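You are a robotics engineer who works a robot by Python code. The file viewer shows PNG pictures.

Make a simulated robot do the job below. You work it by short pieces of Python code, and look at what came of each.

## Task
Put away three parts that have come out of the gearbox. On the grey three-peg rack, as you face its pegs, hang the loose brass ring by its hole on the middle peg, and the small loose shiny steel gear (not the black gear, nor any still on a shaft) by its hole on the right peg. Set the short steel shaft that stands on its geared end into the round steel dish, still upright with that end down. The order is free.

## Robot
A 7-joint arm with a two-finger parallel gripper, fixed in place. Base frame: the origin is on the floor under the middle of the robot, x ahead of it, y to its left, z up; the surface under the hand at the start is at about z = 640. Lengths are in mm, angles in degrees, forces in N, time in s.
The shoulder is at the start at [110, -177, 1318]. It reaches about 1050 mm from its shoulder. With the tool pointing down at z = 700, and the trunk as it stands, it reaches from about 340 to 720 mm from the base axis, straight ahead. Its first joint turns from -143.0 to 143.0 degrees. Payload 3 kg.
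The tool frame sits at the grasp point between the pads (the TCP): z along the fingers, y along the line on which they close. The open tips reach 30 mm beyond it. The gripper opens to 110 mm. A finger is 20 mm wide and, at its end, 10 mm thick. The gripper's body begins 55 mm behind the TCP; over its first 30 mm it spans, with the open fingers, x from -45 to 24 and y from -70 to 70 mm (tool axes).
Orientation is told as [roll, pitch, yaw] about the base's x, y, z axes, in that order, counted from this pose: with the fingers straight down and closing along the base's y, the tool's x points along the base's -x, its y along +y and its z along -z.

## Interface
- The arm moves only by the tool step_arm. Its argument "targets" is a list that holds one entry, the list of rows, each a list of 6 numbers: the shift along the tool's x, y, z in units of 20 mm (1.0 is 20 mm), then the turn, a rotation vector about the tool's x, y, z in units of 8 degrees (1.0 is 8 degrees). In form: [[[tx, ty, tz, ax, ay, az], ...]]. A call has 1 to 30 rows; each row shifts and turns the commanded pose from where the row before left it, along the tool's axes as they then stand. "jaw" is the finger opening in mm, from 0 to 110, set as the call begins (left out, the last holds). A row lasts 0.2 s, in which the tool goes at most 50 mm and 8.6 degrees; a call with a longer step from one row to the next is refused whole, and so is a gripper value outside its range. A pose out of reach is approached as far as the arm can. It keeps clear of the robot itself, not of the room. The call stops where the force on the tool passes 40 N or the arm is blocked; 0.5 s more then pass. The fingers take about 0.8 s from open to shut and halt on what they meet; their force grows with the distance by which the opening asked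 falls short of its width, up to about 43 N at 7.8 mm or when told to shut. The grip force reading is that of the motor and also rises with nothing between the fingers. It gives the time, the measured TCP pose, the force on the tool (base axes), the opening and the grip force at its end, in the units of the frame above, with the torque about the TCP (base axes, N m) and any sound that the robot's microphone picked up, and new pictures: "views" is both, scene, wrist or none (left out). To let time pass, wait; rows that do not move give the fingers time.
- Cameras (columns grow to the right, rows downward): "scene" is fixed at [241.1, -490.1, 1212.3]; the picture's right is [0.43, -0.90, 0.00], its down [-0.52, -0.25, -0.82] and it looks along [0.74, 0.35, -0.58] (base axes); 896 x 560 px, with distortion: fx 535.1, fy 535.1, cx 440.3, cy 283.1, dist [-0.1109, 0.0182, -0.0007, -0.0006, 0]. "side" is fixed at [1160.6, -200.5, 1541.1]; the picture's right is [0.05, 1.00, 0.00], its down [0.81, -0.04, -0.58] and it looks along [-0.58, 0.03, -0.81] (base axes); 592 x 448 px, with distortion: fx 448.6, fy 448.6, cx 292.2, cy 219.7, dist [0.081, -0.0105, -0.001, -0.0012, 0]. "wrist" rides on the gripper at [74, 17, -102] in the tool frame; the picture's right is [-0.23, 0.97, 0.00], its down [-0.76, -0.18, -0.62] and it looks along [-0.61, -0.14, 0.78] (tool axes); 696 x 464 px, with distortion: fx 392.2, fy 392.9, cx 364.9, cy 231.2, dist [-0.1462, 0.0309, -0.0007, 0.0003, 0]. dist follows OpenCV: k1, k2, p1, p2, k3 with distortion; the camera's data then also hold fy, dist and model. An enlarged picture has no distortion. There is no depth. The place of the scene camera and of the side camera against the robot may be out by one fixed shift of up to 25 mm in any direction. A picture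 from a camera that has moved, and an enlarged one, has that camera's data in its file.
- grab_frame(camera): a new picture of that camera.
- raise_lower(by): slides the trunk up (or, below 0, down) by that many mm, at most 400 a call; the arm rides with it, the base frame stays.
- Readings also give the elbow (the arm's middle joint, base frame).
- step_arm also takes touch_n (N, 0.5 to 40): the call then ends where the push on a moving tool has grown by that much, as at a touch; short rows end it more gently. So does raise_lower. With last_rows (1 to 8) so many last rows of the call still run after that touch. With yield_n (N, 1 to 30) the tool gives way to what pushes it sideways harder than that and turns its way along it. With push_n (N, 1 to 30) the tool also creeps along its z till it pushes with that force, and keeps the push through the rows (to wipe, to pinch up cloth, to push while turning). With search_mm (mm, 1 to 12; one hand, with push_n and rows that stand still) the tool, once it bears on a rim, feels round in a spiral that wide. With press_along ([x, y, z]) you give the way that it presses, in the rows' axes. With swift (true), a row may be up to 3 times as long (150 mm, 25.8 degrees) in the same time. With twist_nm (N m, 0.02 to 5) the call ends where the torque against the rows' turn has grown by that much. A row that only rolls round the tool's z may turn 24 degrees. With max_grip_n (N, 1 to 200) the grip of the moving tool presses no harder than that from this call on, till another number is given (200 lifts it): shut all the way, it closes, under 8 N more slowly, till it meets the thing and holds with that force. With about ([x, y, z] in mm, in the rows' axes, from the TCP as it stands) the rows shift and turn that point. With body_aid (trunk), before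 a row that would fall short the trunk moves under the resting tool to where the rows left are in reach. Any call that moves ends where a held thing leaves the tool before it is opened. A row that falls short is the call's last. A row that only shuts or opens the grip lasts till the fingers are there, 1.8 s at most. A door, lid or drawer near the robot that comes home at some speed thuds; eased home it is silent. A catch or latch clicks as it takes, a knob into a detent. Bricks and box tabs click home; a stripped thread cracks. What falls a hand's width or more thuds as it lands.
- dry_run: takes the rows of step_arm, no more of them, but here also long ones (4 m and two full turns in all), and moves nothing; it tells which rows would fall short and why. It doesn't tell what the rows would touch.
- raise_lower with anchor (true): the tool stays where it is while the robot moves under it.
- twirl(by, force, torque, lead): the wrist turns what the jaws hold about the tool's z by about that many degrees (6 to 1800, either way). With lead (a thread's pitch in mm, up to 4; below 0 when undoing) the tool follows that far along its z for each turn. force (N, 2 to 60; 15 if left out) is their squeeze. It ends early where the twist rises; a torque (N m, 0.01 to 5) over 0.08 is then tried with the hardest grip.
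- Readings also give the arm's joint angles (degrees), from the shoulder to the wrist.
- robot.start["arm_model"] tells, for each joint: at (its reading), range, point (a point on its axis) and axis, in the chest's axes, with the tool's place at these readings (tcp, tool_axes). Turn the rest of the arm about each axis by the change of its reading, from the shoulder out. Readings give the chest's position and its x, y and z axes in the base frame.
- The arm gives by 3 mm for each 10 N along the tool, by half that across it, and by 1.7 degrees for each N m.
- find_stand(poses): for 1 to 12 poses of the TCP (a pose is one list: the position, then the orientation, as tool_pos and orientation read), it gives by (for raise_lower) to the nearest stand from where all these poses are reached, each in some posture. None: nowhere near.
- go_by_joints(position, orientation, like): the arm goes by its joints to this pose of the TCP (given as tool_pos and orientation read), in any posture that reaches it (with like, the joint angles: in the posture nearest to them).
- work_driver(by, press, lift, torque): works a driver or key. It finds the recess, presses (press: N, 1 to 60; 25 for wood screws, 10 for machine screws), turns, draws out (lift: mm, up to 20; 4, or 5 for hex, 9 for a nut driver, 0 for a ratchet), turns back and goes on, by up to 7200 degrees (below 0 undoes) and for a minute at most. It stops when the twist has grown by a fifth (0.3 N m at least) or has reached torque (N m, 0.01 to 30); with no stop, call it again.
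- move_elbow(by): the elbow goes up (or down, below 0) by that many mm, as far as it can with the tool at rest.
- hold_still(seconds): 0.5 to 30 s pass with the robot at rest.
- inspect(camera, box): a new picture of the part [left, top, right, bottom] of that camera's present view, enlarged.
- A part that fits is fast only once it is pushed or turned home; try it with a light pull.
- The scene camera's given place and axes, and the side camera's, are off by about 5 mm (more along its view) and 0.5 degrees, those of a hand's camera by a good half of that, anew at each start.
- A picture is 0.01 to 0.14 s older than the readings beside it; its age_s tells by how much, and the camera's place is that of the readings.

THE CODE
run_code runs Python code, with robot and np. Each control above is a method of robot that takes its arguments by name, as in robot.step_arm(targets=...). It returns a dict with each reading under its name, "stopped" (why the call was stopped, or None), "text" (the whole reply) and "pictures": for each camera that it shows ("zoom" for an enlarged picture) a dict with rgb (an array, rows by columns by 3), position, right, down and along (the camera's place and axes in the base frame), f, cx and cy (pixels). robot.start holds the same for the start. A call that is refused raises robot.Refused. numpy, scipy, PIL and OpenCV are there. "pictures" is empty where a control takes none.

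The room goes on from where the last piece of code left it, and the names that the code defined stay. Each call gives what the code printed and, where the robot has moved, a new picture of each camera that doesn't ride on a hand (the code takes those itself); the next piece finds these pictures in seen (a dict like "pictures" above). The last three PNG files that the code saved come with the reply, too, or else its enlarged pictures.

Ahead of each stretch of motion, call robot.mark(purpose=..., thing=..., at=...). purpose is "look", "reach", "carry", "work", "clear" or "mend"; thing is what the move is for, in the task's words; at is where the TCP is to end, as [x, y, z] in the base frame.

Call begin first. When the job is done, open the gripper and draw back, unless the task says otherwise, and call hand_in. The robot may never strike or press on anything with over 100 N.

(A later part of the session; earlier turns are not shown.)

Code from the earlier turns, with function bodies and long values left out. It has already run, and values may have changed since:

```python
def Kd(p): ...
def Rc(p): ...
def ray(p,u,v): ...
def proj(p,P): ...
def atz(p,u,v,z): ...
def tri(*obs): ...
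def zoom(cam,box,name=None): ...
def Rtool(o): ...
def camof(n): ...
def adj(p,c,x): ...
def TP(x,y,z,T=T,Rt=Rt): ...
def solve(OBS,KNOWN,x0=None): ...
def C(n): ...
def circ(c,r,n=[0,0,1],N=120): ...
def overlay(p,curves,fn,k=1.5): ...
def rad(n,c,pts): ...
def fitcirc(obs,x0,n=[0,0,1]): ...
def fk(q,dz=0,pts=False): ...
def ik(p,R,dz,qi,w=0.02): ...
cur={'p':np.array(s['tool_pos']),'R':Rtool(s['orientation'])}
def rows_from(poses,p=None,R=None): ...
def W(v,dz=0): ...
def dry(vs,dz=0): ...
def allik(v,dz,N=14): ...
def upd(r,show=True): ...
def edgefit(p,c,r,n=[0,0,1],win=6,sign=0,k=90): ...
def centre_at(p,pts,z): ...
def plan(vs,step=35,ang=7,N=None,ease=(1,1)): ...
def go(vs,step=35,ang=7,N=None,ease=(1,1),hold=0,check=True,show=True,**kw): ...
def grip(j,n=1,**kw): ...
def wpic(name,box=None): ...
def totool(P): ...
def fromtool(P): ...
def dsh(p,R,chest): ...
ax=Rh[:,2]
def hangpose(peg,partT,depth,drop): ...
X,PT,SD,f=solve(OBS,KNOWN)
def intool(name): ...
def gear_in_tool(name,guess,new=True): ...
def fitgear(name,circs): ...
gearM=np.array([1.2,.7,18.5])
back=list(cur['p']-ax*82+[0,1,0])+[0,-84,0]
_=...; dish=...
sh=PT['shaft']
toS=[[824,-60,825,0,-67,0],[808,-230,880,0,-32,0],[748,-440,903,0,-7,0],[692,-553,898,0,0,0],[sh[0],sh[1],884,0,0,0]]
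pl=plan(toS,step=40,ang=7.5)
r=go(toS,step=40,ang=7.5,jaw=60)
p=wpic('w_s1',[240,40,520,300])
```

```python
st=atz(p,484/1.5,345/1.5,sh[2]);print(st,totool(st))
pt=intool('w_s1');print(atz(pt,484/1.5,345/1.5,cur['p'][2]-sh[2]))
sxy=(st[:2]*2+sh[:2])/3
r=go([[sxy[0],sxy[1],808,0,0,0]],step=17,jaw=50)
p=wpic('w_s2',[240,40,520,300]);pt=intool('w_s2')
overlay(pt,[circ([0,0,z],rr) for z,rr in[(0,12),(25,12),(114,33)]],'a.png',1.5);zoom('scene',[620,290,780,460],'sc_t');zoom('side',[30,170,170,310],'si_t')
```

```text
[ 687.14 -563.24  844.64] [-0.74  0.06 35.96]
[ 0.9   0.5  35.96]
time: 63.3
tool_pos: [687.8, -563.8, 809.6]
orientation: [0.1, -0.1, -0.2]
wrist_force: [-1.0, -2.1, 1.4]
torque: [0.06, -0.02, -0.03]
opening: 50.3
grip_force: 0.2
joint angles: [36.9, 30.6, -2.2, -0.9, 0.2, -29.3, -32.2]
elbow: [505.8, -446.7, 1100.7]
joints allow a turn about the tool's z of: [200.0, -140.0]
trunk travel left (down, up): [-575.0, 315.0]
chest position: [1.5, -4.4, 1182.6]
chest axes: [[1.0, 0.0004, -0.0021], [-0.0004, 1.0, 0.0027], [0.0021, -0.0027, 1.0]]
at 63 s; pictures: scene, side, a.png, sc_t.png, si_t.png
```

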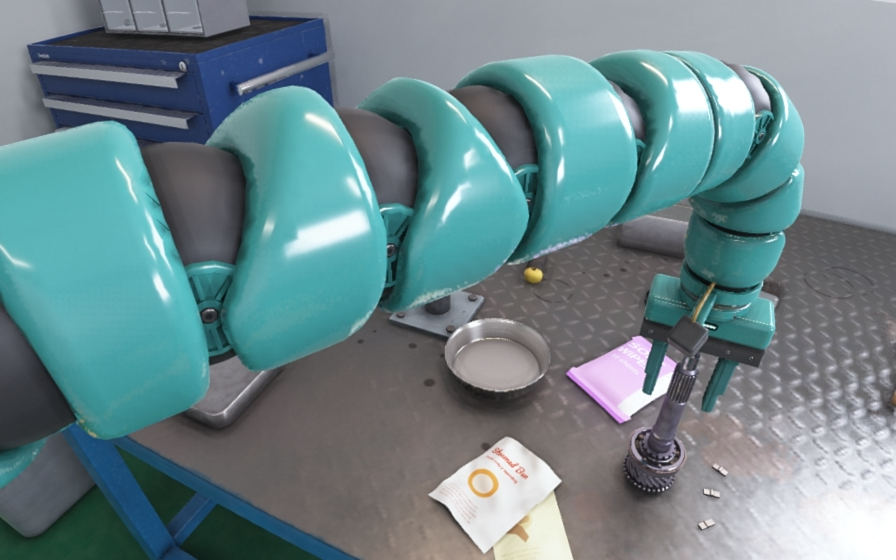

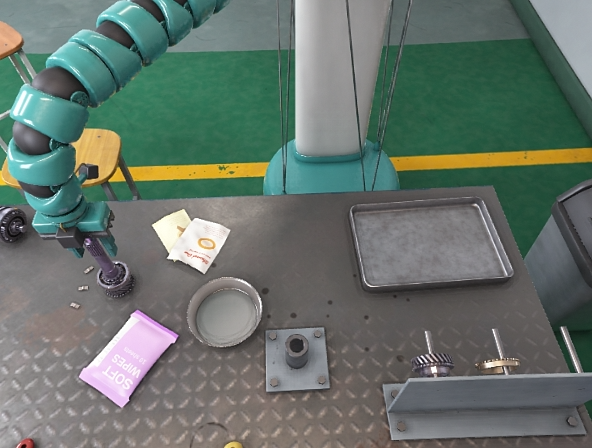

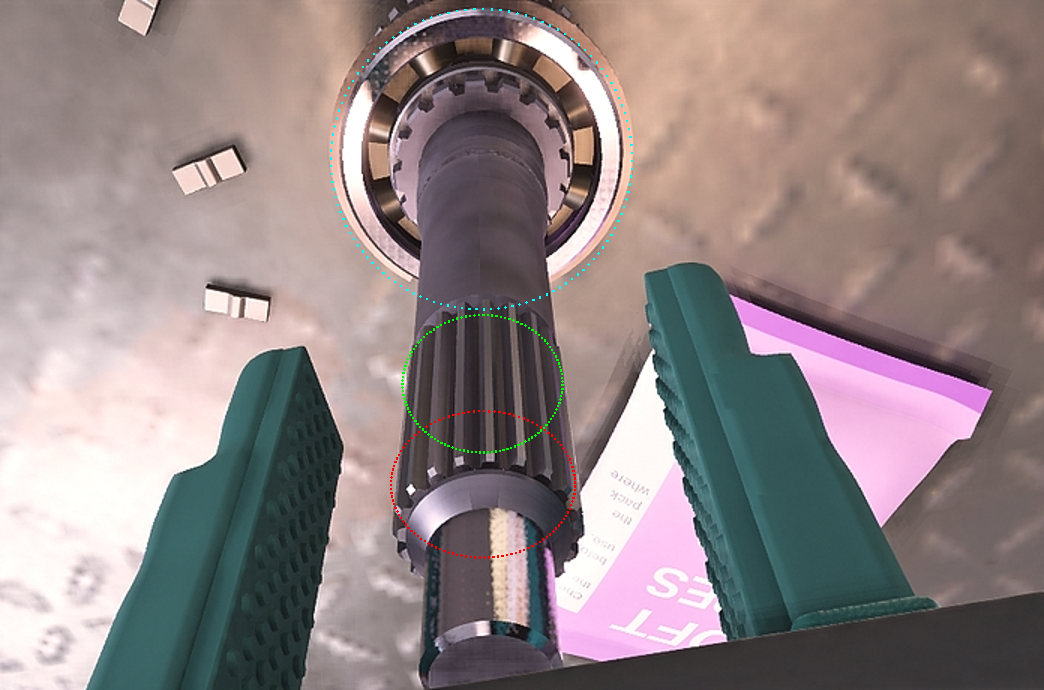

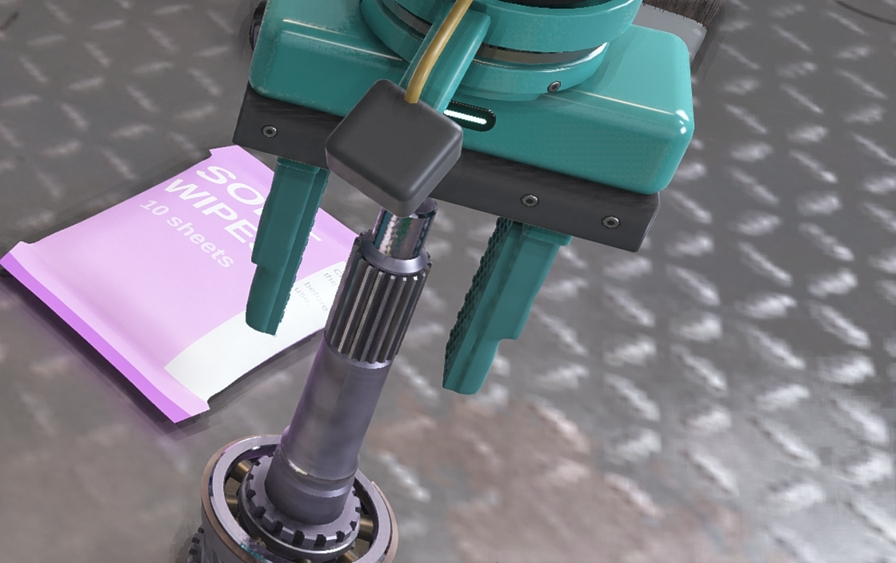

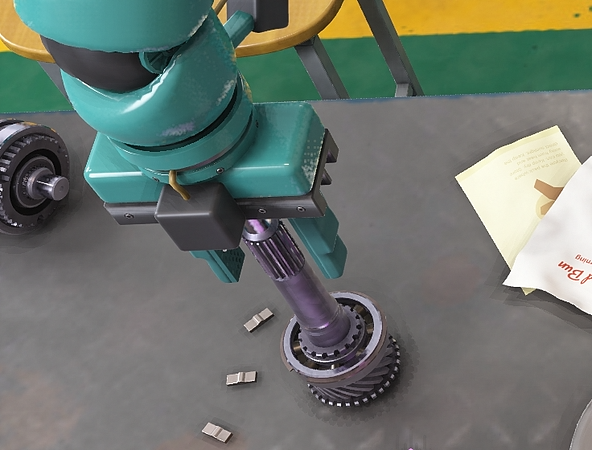

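```python
r=grip(0,max_grip_n=15)
if 20<r['opening']<28: r=grip(0,max_grip_n=200)
zs=cur['p'][2];wpic('w_s3',[240,40,520,300]);pt=intool('w_s3')
overlay(pt,[circ([0,0,z],rr) for z,rr in[(0,12),(25,12),(114,33)]],'a.png',1.5)
carryS=[[cur['p'][0],cur['p'][1],835,0,0,0],[700,-535,868,0,0,0],[740,-440,880,0,0,0],[772,-345,876,0,0,0],[776,-331.3,855,0,0,0],[776,-331.3,830,0,0,0]]
pl=plan(carryS,step=22,ease=(1.5,1.5));print(len(pl),[p.round(0).tolist() for p,R in pl]);print(robot.dry_run(targets=[rows_from(pl)])['text'])
```

```text
time: 66.5
tool_pos: [687.4, -563.5, 809.3]
orientation: [0.1, 0.3, -0.1]
wrist_force: [0.1, 1.3, 0.7]
mean force: [-0.1, 0.29, 0.59]
torque: [0.04, 0.04, 0.02]
opening: 23.1
grip_force: 13.3
joint angles: [34.3, 30.5, -0.5, -0.8, -0.2, -29.5, -33.1]
elbow: [511.5, -443.6, 1100.5]
joints allow a turn about the tool's z of: [200.0, -140.0]
trunk travel left (down, up): [-574.0, 316.0]
chest position: [1.9, -2.8, 1183.0]
chest axes: [[1.0, 0.0001, -0.0021], [-0.0001, 1.0, 0.0026], [0.0021, -0.0026, 1.0]]
time: 67.7
tool_pos: [688.1, -562.5, 807.9]
orientation: [0.1, 0.2, -0.1]
wrist_force: [1.2, 0.8, 0.3]
mean force: [0.4, 1.22, 2.87]
torque: [-0.05, -0.09, 0.03]
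opening: 22.8
grip_force: 42.7
joint angles: [34.5, 33.7, -0.7, -4.1, 0.1, -28.3, -33.1]
elbow: [512.0, -445.2, 1110.2]
joints allow a turn about the tool's z of: [200.0, -140.0]
trunk travel left (down, up): [-574.0, 316.0]
chest position: [3.3, -2.5, 1142.0]
chest axes: [[1.0, 0.0, -0.0024], [0.0, 1.0, 0.0027], [0.0024, -0.0027, 1.0]]
18 [[688.0, -562.0, 813.0], [688.0, -562.0, 824.0], [688.0, -562.0, 840.0], [694.0, -549.0, 859.0], [701.0, -532.0, 869.0], [709.0, -514.0, 873.0], [718.0, -494.0, 876.0], [727.0, -473.0, 879.0], [735.0, -452.0, 880.0], [743.0, -431.0, 880.0], [751.0, -409.0, 880.0], [759.0, -386.0, 879.0], [766.0, -365.0, 878.0], [771.0, -348.0, 876.0], [775.0, -333.0, 863.0], [776.0, -331.0, 846.0], [776.0, -331.0, 835.0], [776.0, -331.0, 830.0]]
every row is in reach
at 68 s; pictures: scene, side, a.png
```

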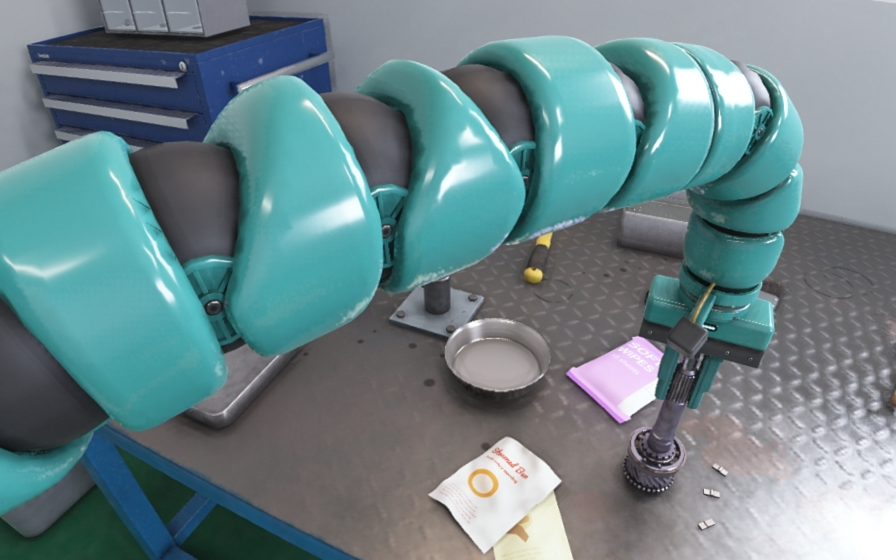

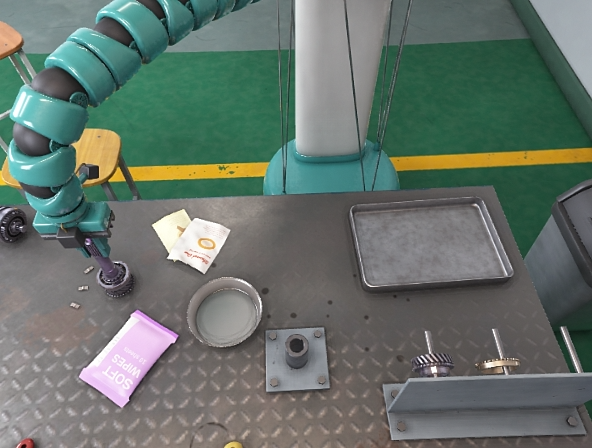

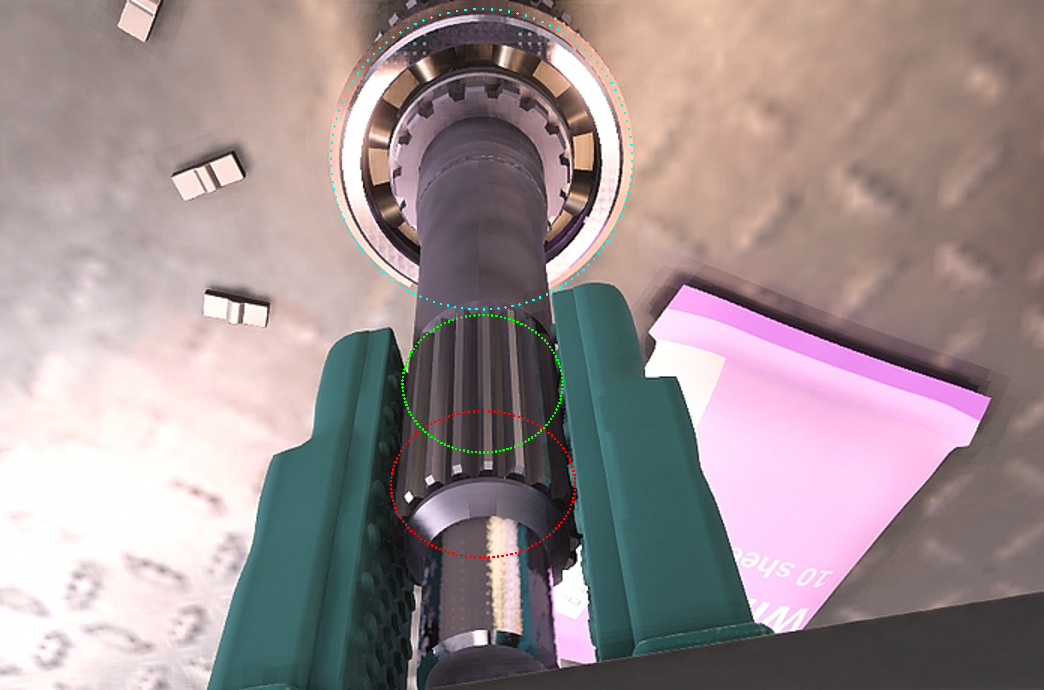

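```python
robot.mark(purpose='carry',thing='short steel shaft',at=[776,-331.3,812])
r=go([[cur['p'][0],cur['p'][1],838,0,0,0]],step=12,ease=(1,.5))
wpic('w_s4',[240,40,520,300]);pt=intool('w_s4')
overlay(pt,[circ([0,0,z],rr) for z,rr in[(0,12),(25,12),(114,33)]],'a.png',1.5)
```

```text
time: 69.1
tool_pos: [687.8, -561.3, 835.7]
orientation: [0.0, 0.2, -0.2]
wrist_force: [0.5, 0.4, -17.5]
torque: [-0.08, -0.14, -0.04]
opening: 22.8
grip_force: 42.2
joint angles: [34.4, 35.3, -0.6, -5.4, 0.1, -28.1, -33.1]
elbow: [509.1, -442.5, 1138.4]
joints allow a turn about the tool's z of: [210.0, -140.0]
trunk travel left (down, up): [-534.0, 356.0]
chest position: [3.7, -4.5, 1142.1]
chest axes: [[1.0, 0.0, -0.003], [0.0, 1.0, 0.0034], [0.003, -0.0034, 1.0]]
at 69 s; pictures: scene, side, a.png
```

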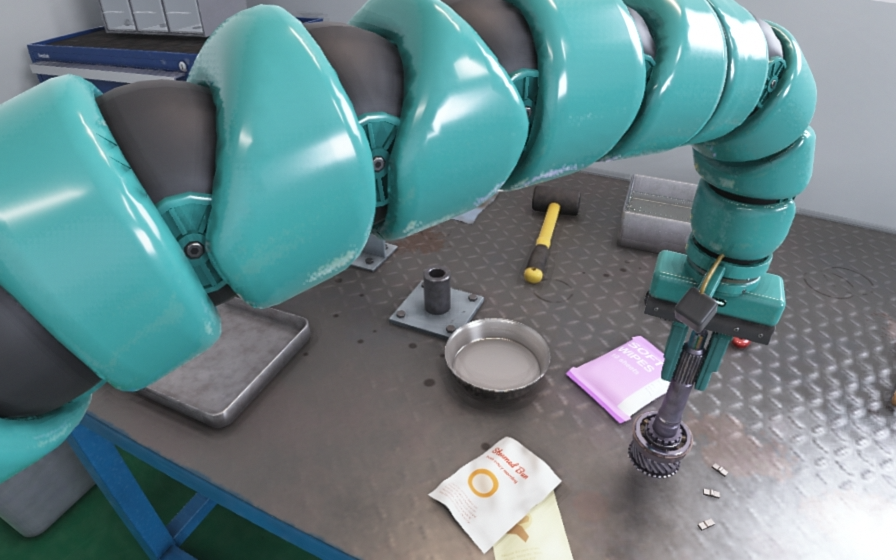

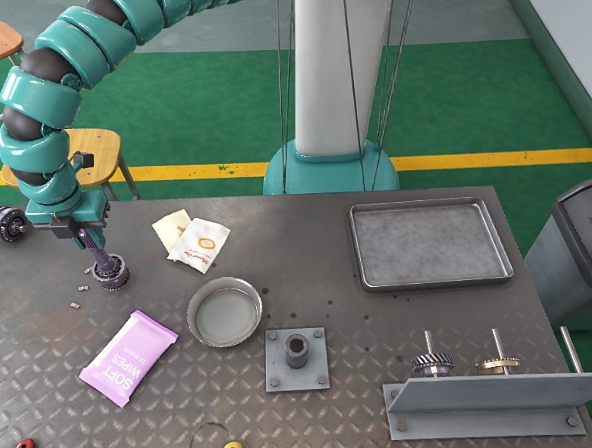

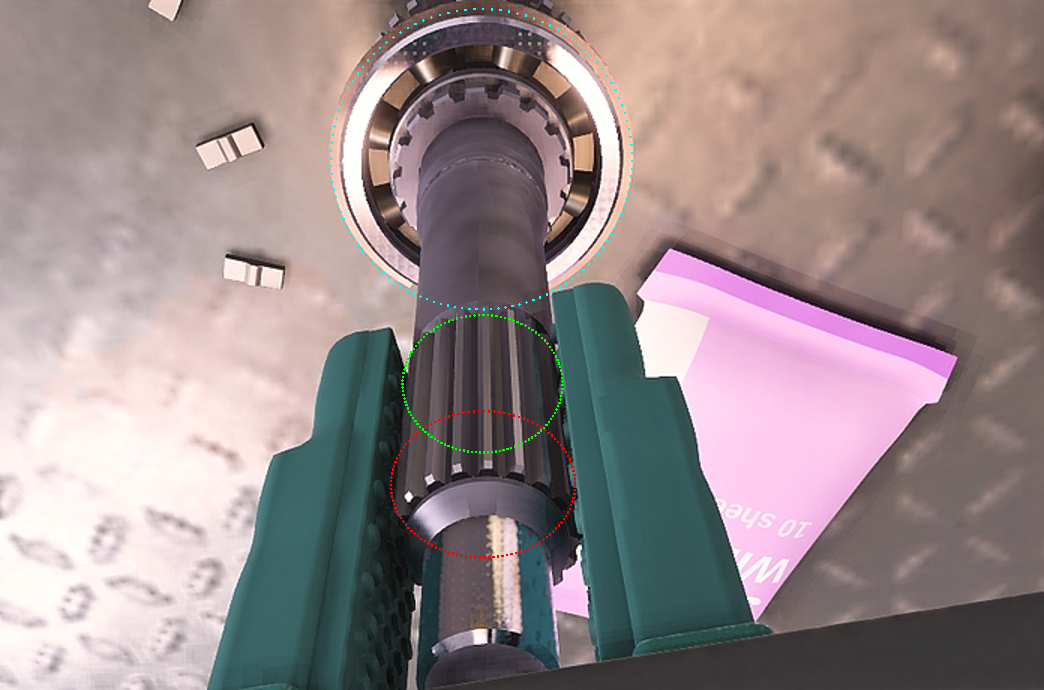

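```python
carryS=[[698,-540,868,0,0,0],[740,-440,882,0,0,0],[772,-345,878,0,0,0],[776,-331.3,856,0,0,0],[776,-331.3,829,0,0,0]]
r=go(carryS,step=20,ease=(1.5,1.5))
wpic('w_s5',[200,0,560,300]);pt=intool('w_s5')
overlay(pt,[circ([0,0,z],rr) for z,rr in[(0,12),(25,12),(114,33)]],'a.png',1.5);zoom('scene',[420,240,580,420],'sc_t');zoom('side',[165,245,285,365],'si_t')
```

```text
time: 73.3
tool_pos: [774.5, -334.0, 833.1]
orientation: [0.0, -0.4, 0.3]
wrist_force: [1.2, -0.3, -15.7]
torque: [0.02, -0.11, -0.01]
opening: 22.8
grip_force: 42.5
joint angles: [30.0, 36.0, -12.2, -6.0, 7.3, -27.2, -8.0]
elbow: [564.2, -301.8, 1143.8]
joints allow a turn about the tool's z of: [190.0, -160.0]
trunk travel left (down, up): [-534.0, 356.0]
chest position: [4.7, -3.4, 1142.8]
chest axes: [[1.0, 0.0, -0.0037], [0.0, 1.0, 0.0027], [0.0037, -0.0027, 1.0]]
at 73 s; pictures: scene, side, a.png, sc_t.png, si_t.png
```

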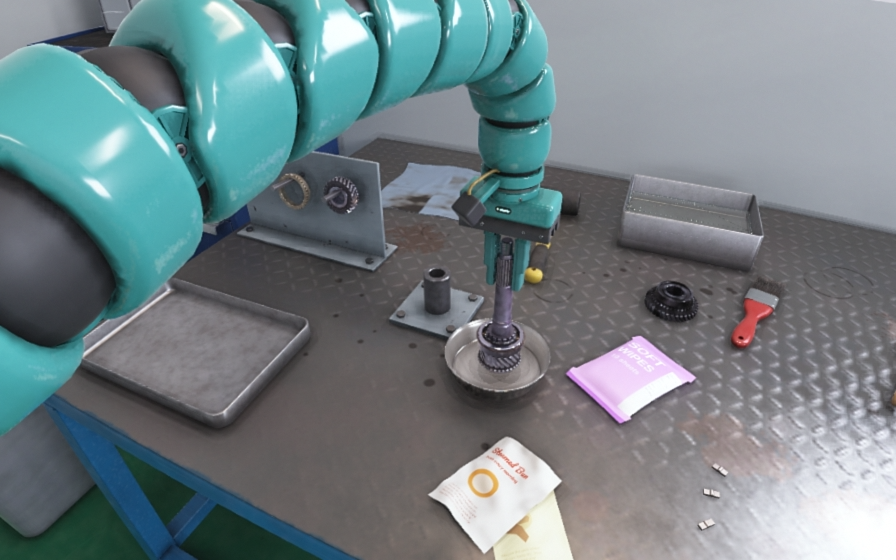

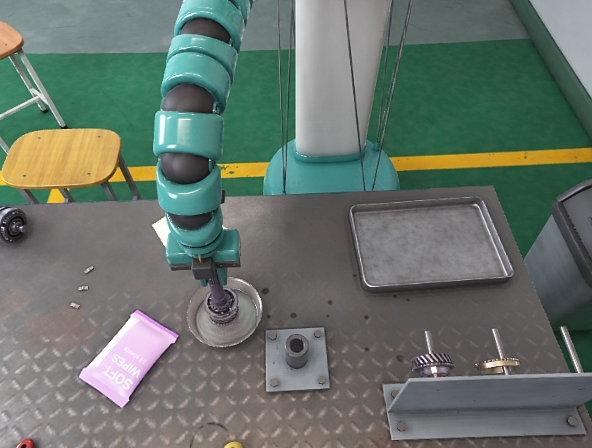

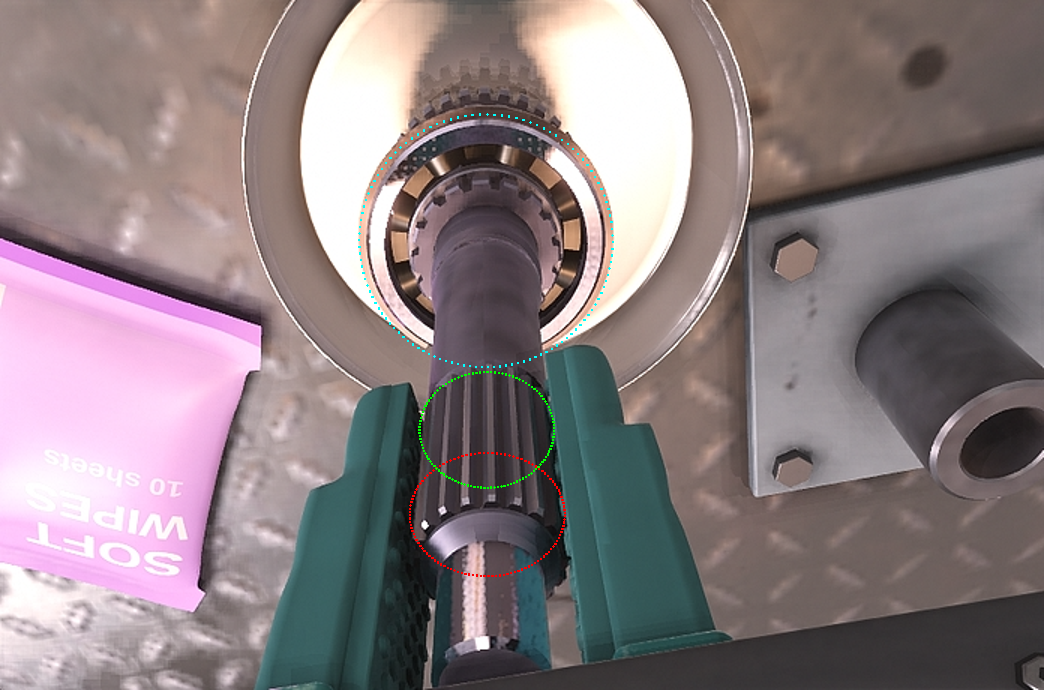

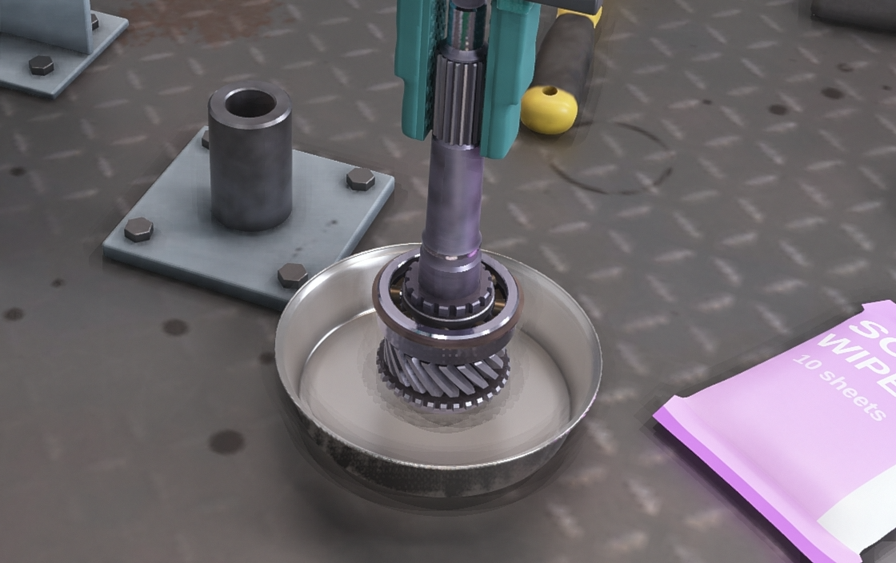

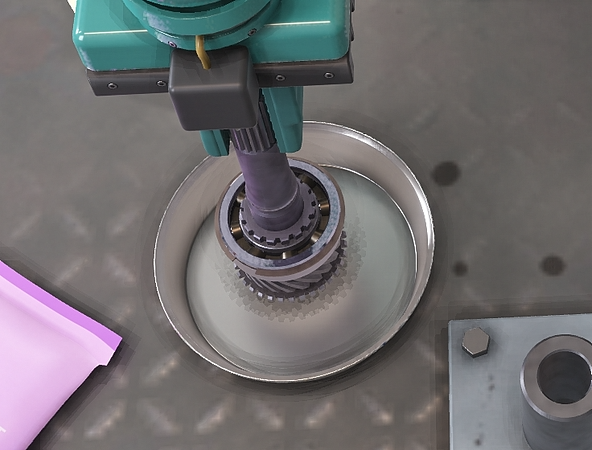

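```python
r=go([[775.5,-332,805,0,0,0]],N=11,ease=(.5,.5),touch_n=10)
print(r['stopped'])
zoom('scene',[420,240,580,420],'sc_t')
```

```text
time: 75.2
tool_pos: [774.3, -332.0, 821.4]
orientation: [0.1, -0.1, 0.4]
wrist_force: [1.1, 0.7, -10.2]
torque: [0.06, -0.06, 0.03]
opening: 22.8
grip_force: 42.5
joint angles: [29.7, 35.4, -12.0, -5.6, 6.6, -27.4, -7.8]
elbow: [569.5, -301.5, 1133.4]
joints allow a turn about the tool's z of: [190.0, -160.0]
trunk travel left (down, up): [-535.0, 355.0]
chest position: [4.4, -3.0, 1142.8]
chest axes: [[1.0, 0.0, -0.0034], [0.0, 1.0, 0.0024], [0.0034, -0.0024, 1.0]]
stopped in row 7: the force on the tool changed by as much as was asked; the commanded pose now lies on the row's line, as far along as the tool got
stopped in row 7: the force on the tool changed by as much as was asked; the commanded pose now lies on the row's line, as far along as the tool got
at 75 s; pictures: scene, side, sc_t.png
```

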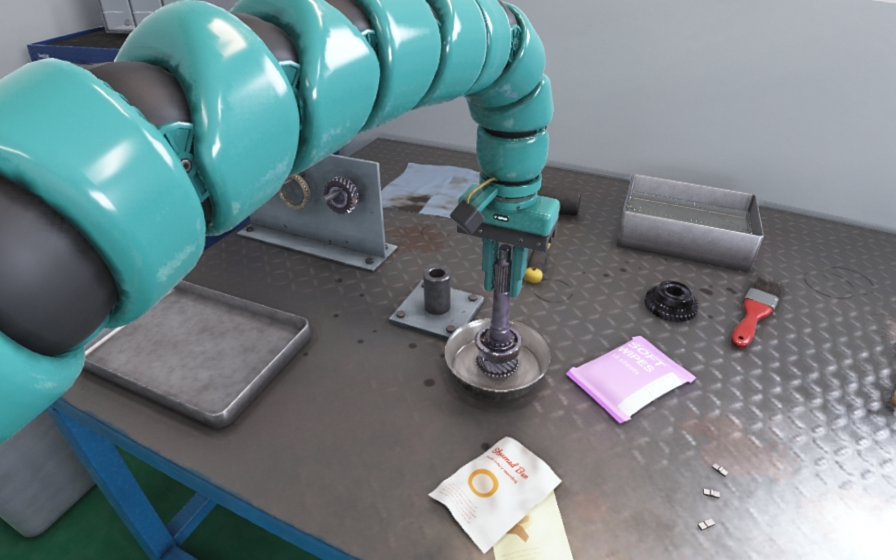

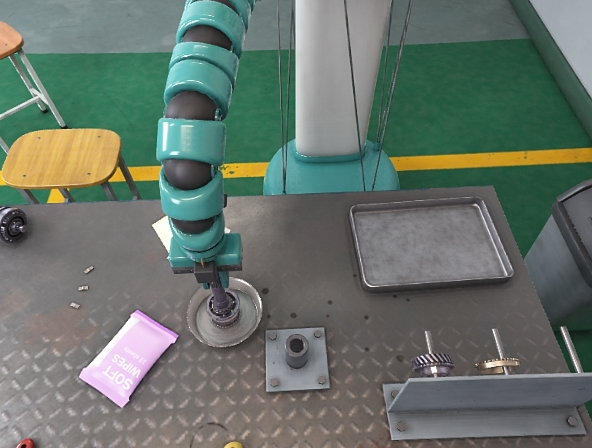

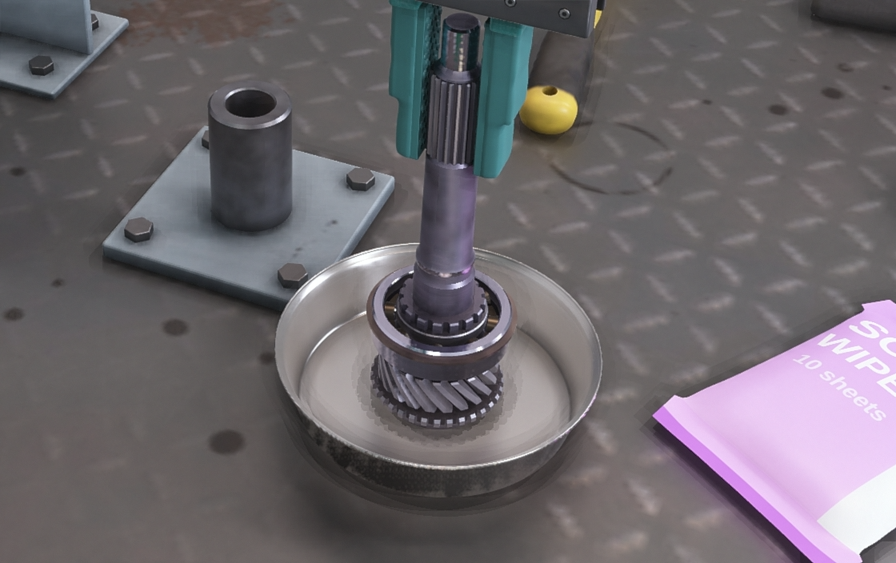

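```python
r=upd(robot.step_arm(targets=[[[0,0,.07,0,0,0],[0,0,.06,0,0,0],[0]*6,[0]*6]]))
up=[[cur['p'][0],cur['p'][1],900,0,0,0],[cur['p'][0]-15,cur['p'][1]+10,935,0,0,0]]
print(dry(up))
```

```text
time: 76.0
tool_pos: [775.6, -330.9, 822.8]
orientation: [0.1, 0.1, 0.2]
wrist_force: [-1.0, 0.8, -4.7]
mean force: [-1.62, 1.2, -5.61]
torque: [0.01, 0.16, -0.03]
opening: 22.8
grip_force: 42.7
joint angles: [29.4, 34.9, -11.6, -4.9, 5.8, -28.0, -7.7]
elbow: [567.6, -301.6, 1129.9]
joints allow a turn about the tool's z of: [190.0, -160.0]
trunk travel left (down, up): [-535.0, 355.0]
chest position: [4.0, -4.3, 1142.4]
chest axes: [[1.0, 0.0, -0.0028], [0.0, 1.0, 0.0021], [0.0028, -0.0021, 1.0]]
every row is in reach
at 76 s; pictures: scene, side
```

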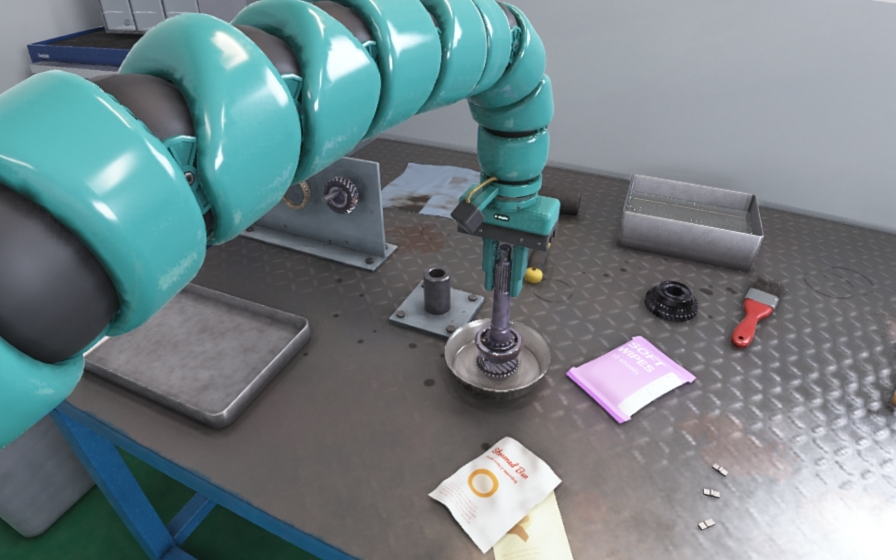

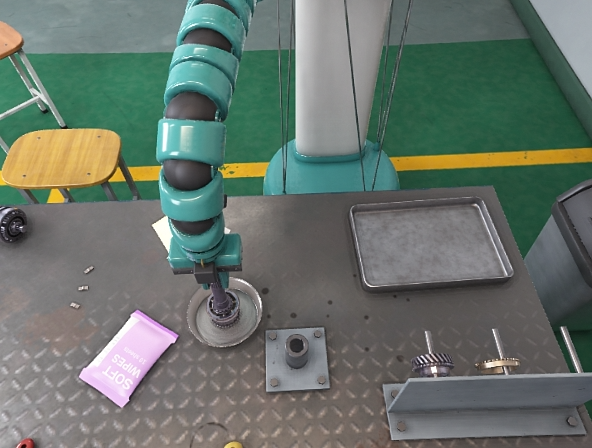

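```python
up=[float(cur['p'][0]),float(cur['p'][1]),950,0,0,0]
robot.mark(purpose='clear',thing='short steel shaft',at=up[:3])
r=grip(80)
r=go([up],step=28)
zoom('scene',[420,220,580,420],'sc_t');zoom('side',[400,315,560,400],'si_t');zoom('wrist',[150,0,560,300],'w_t')
```

```text
time: 78.7
tool_pos: [775.4, -331.4, 822.5]
orientation: [0.2, 0.0, 0.1]
wrist_force: [0.9, -1.7, -0.8]
mean force: [0.2, 0.26, -2.12]
torque: [0.01, 0.03, 0.01]
opening: 80.4
grip_force: 0.1
joint angles: [29.4, 35.0, -11.6, -5.0, 5.9, -27.8, -7.7]
elbow: [569.0, -303.8, 1129.1]
joints allow a turn about the tool's z of: [190.0, -160.0]
trunk travel left (down, up): [-534.0, 356.0]
chest position: [3.6, -4.2, 1142.4]
chest axes: [[1.0, 0.0, -0.0025], [0.0, 1.0, 0.002], [0.0025, -0.002, 1.0]]
time: 80.6
tool_pos: [777.0, -330.0, 948.3]
orientation: [-0.2, -0.1, 0.1]
wrist_force: [-0.5, 0.1, 0.2]
torque: [-0.04, -0.03, 0.0]
opening: 80.4
grip_force: 0.0
joint angles: [32.8, 34.9, -13.2, 1.5, 6.6, -36.3, -5.1]
elbow: [554.0, -310.6, 1176.1]
joints allow a turn about the tool's z of: [180.0, -160.0]
trunk travel left (down, up): [-542.0, 348.0]
chest position: [1.9, -2.6, 1151.2]
chest axes: [[1.0, 0.0, -0.0024], [0.0001, 1.0, 0.002], [0.0024, -0.002, 1.0]]
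at 81 s; pictures: scene, side, sc_t.png, si_t.png, w_t.png
```

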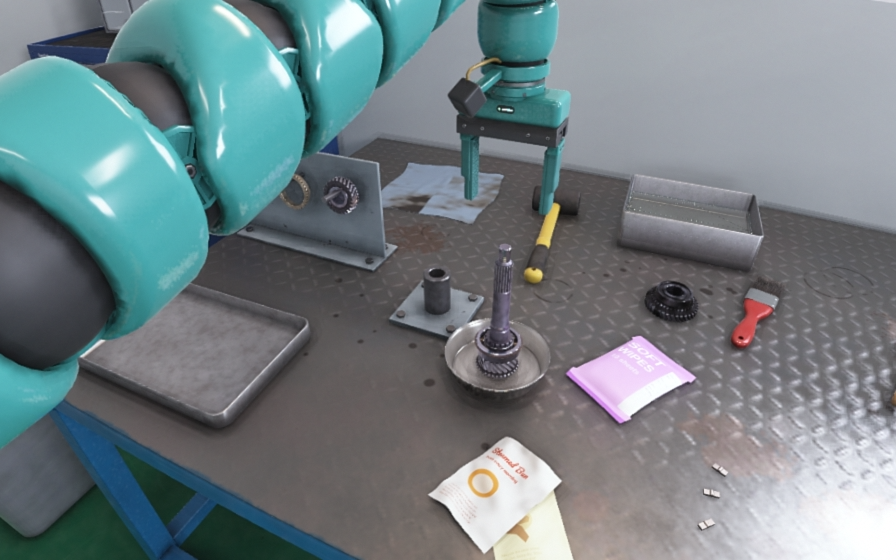

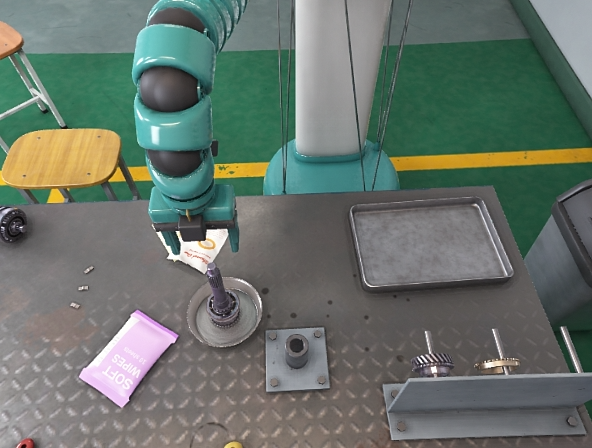

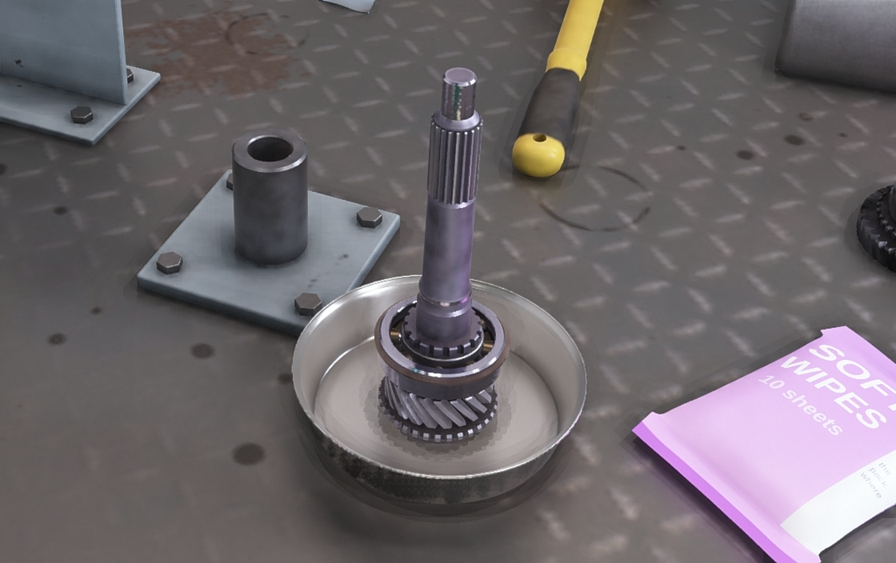

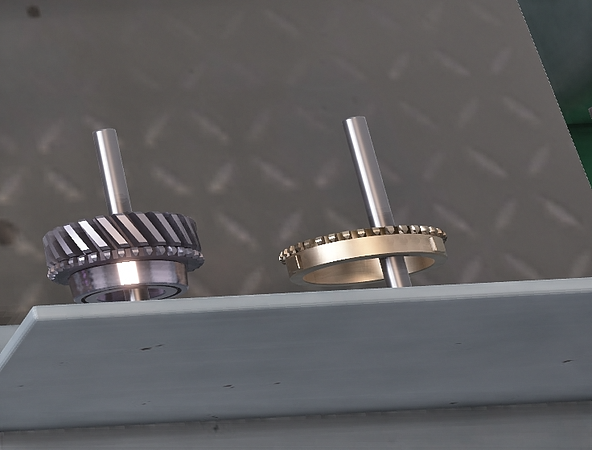

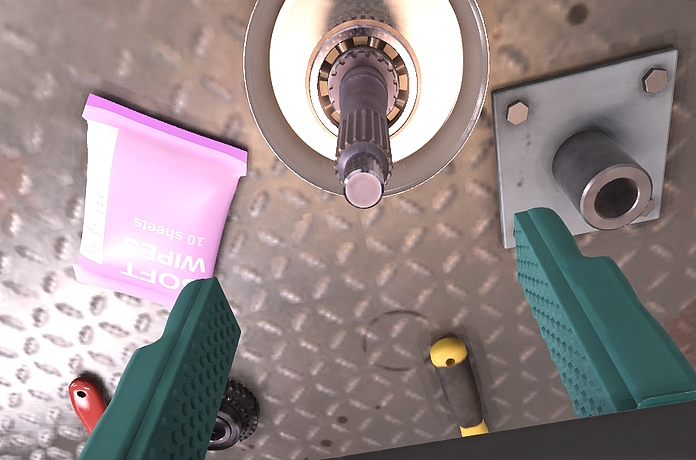

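Request:
hand_in()

```text
Handed in.
```

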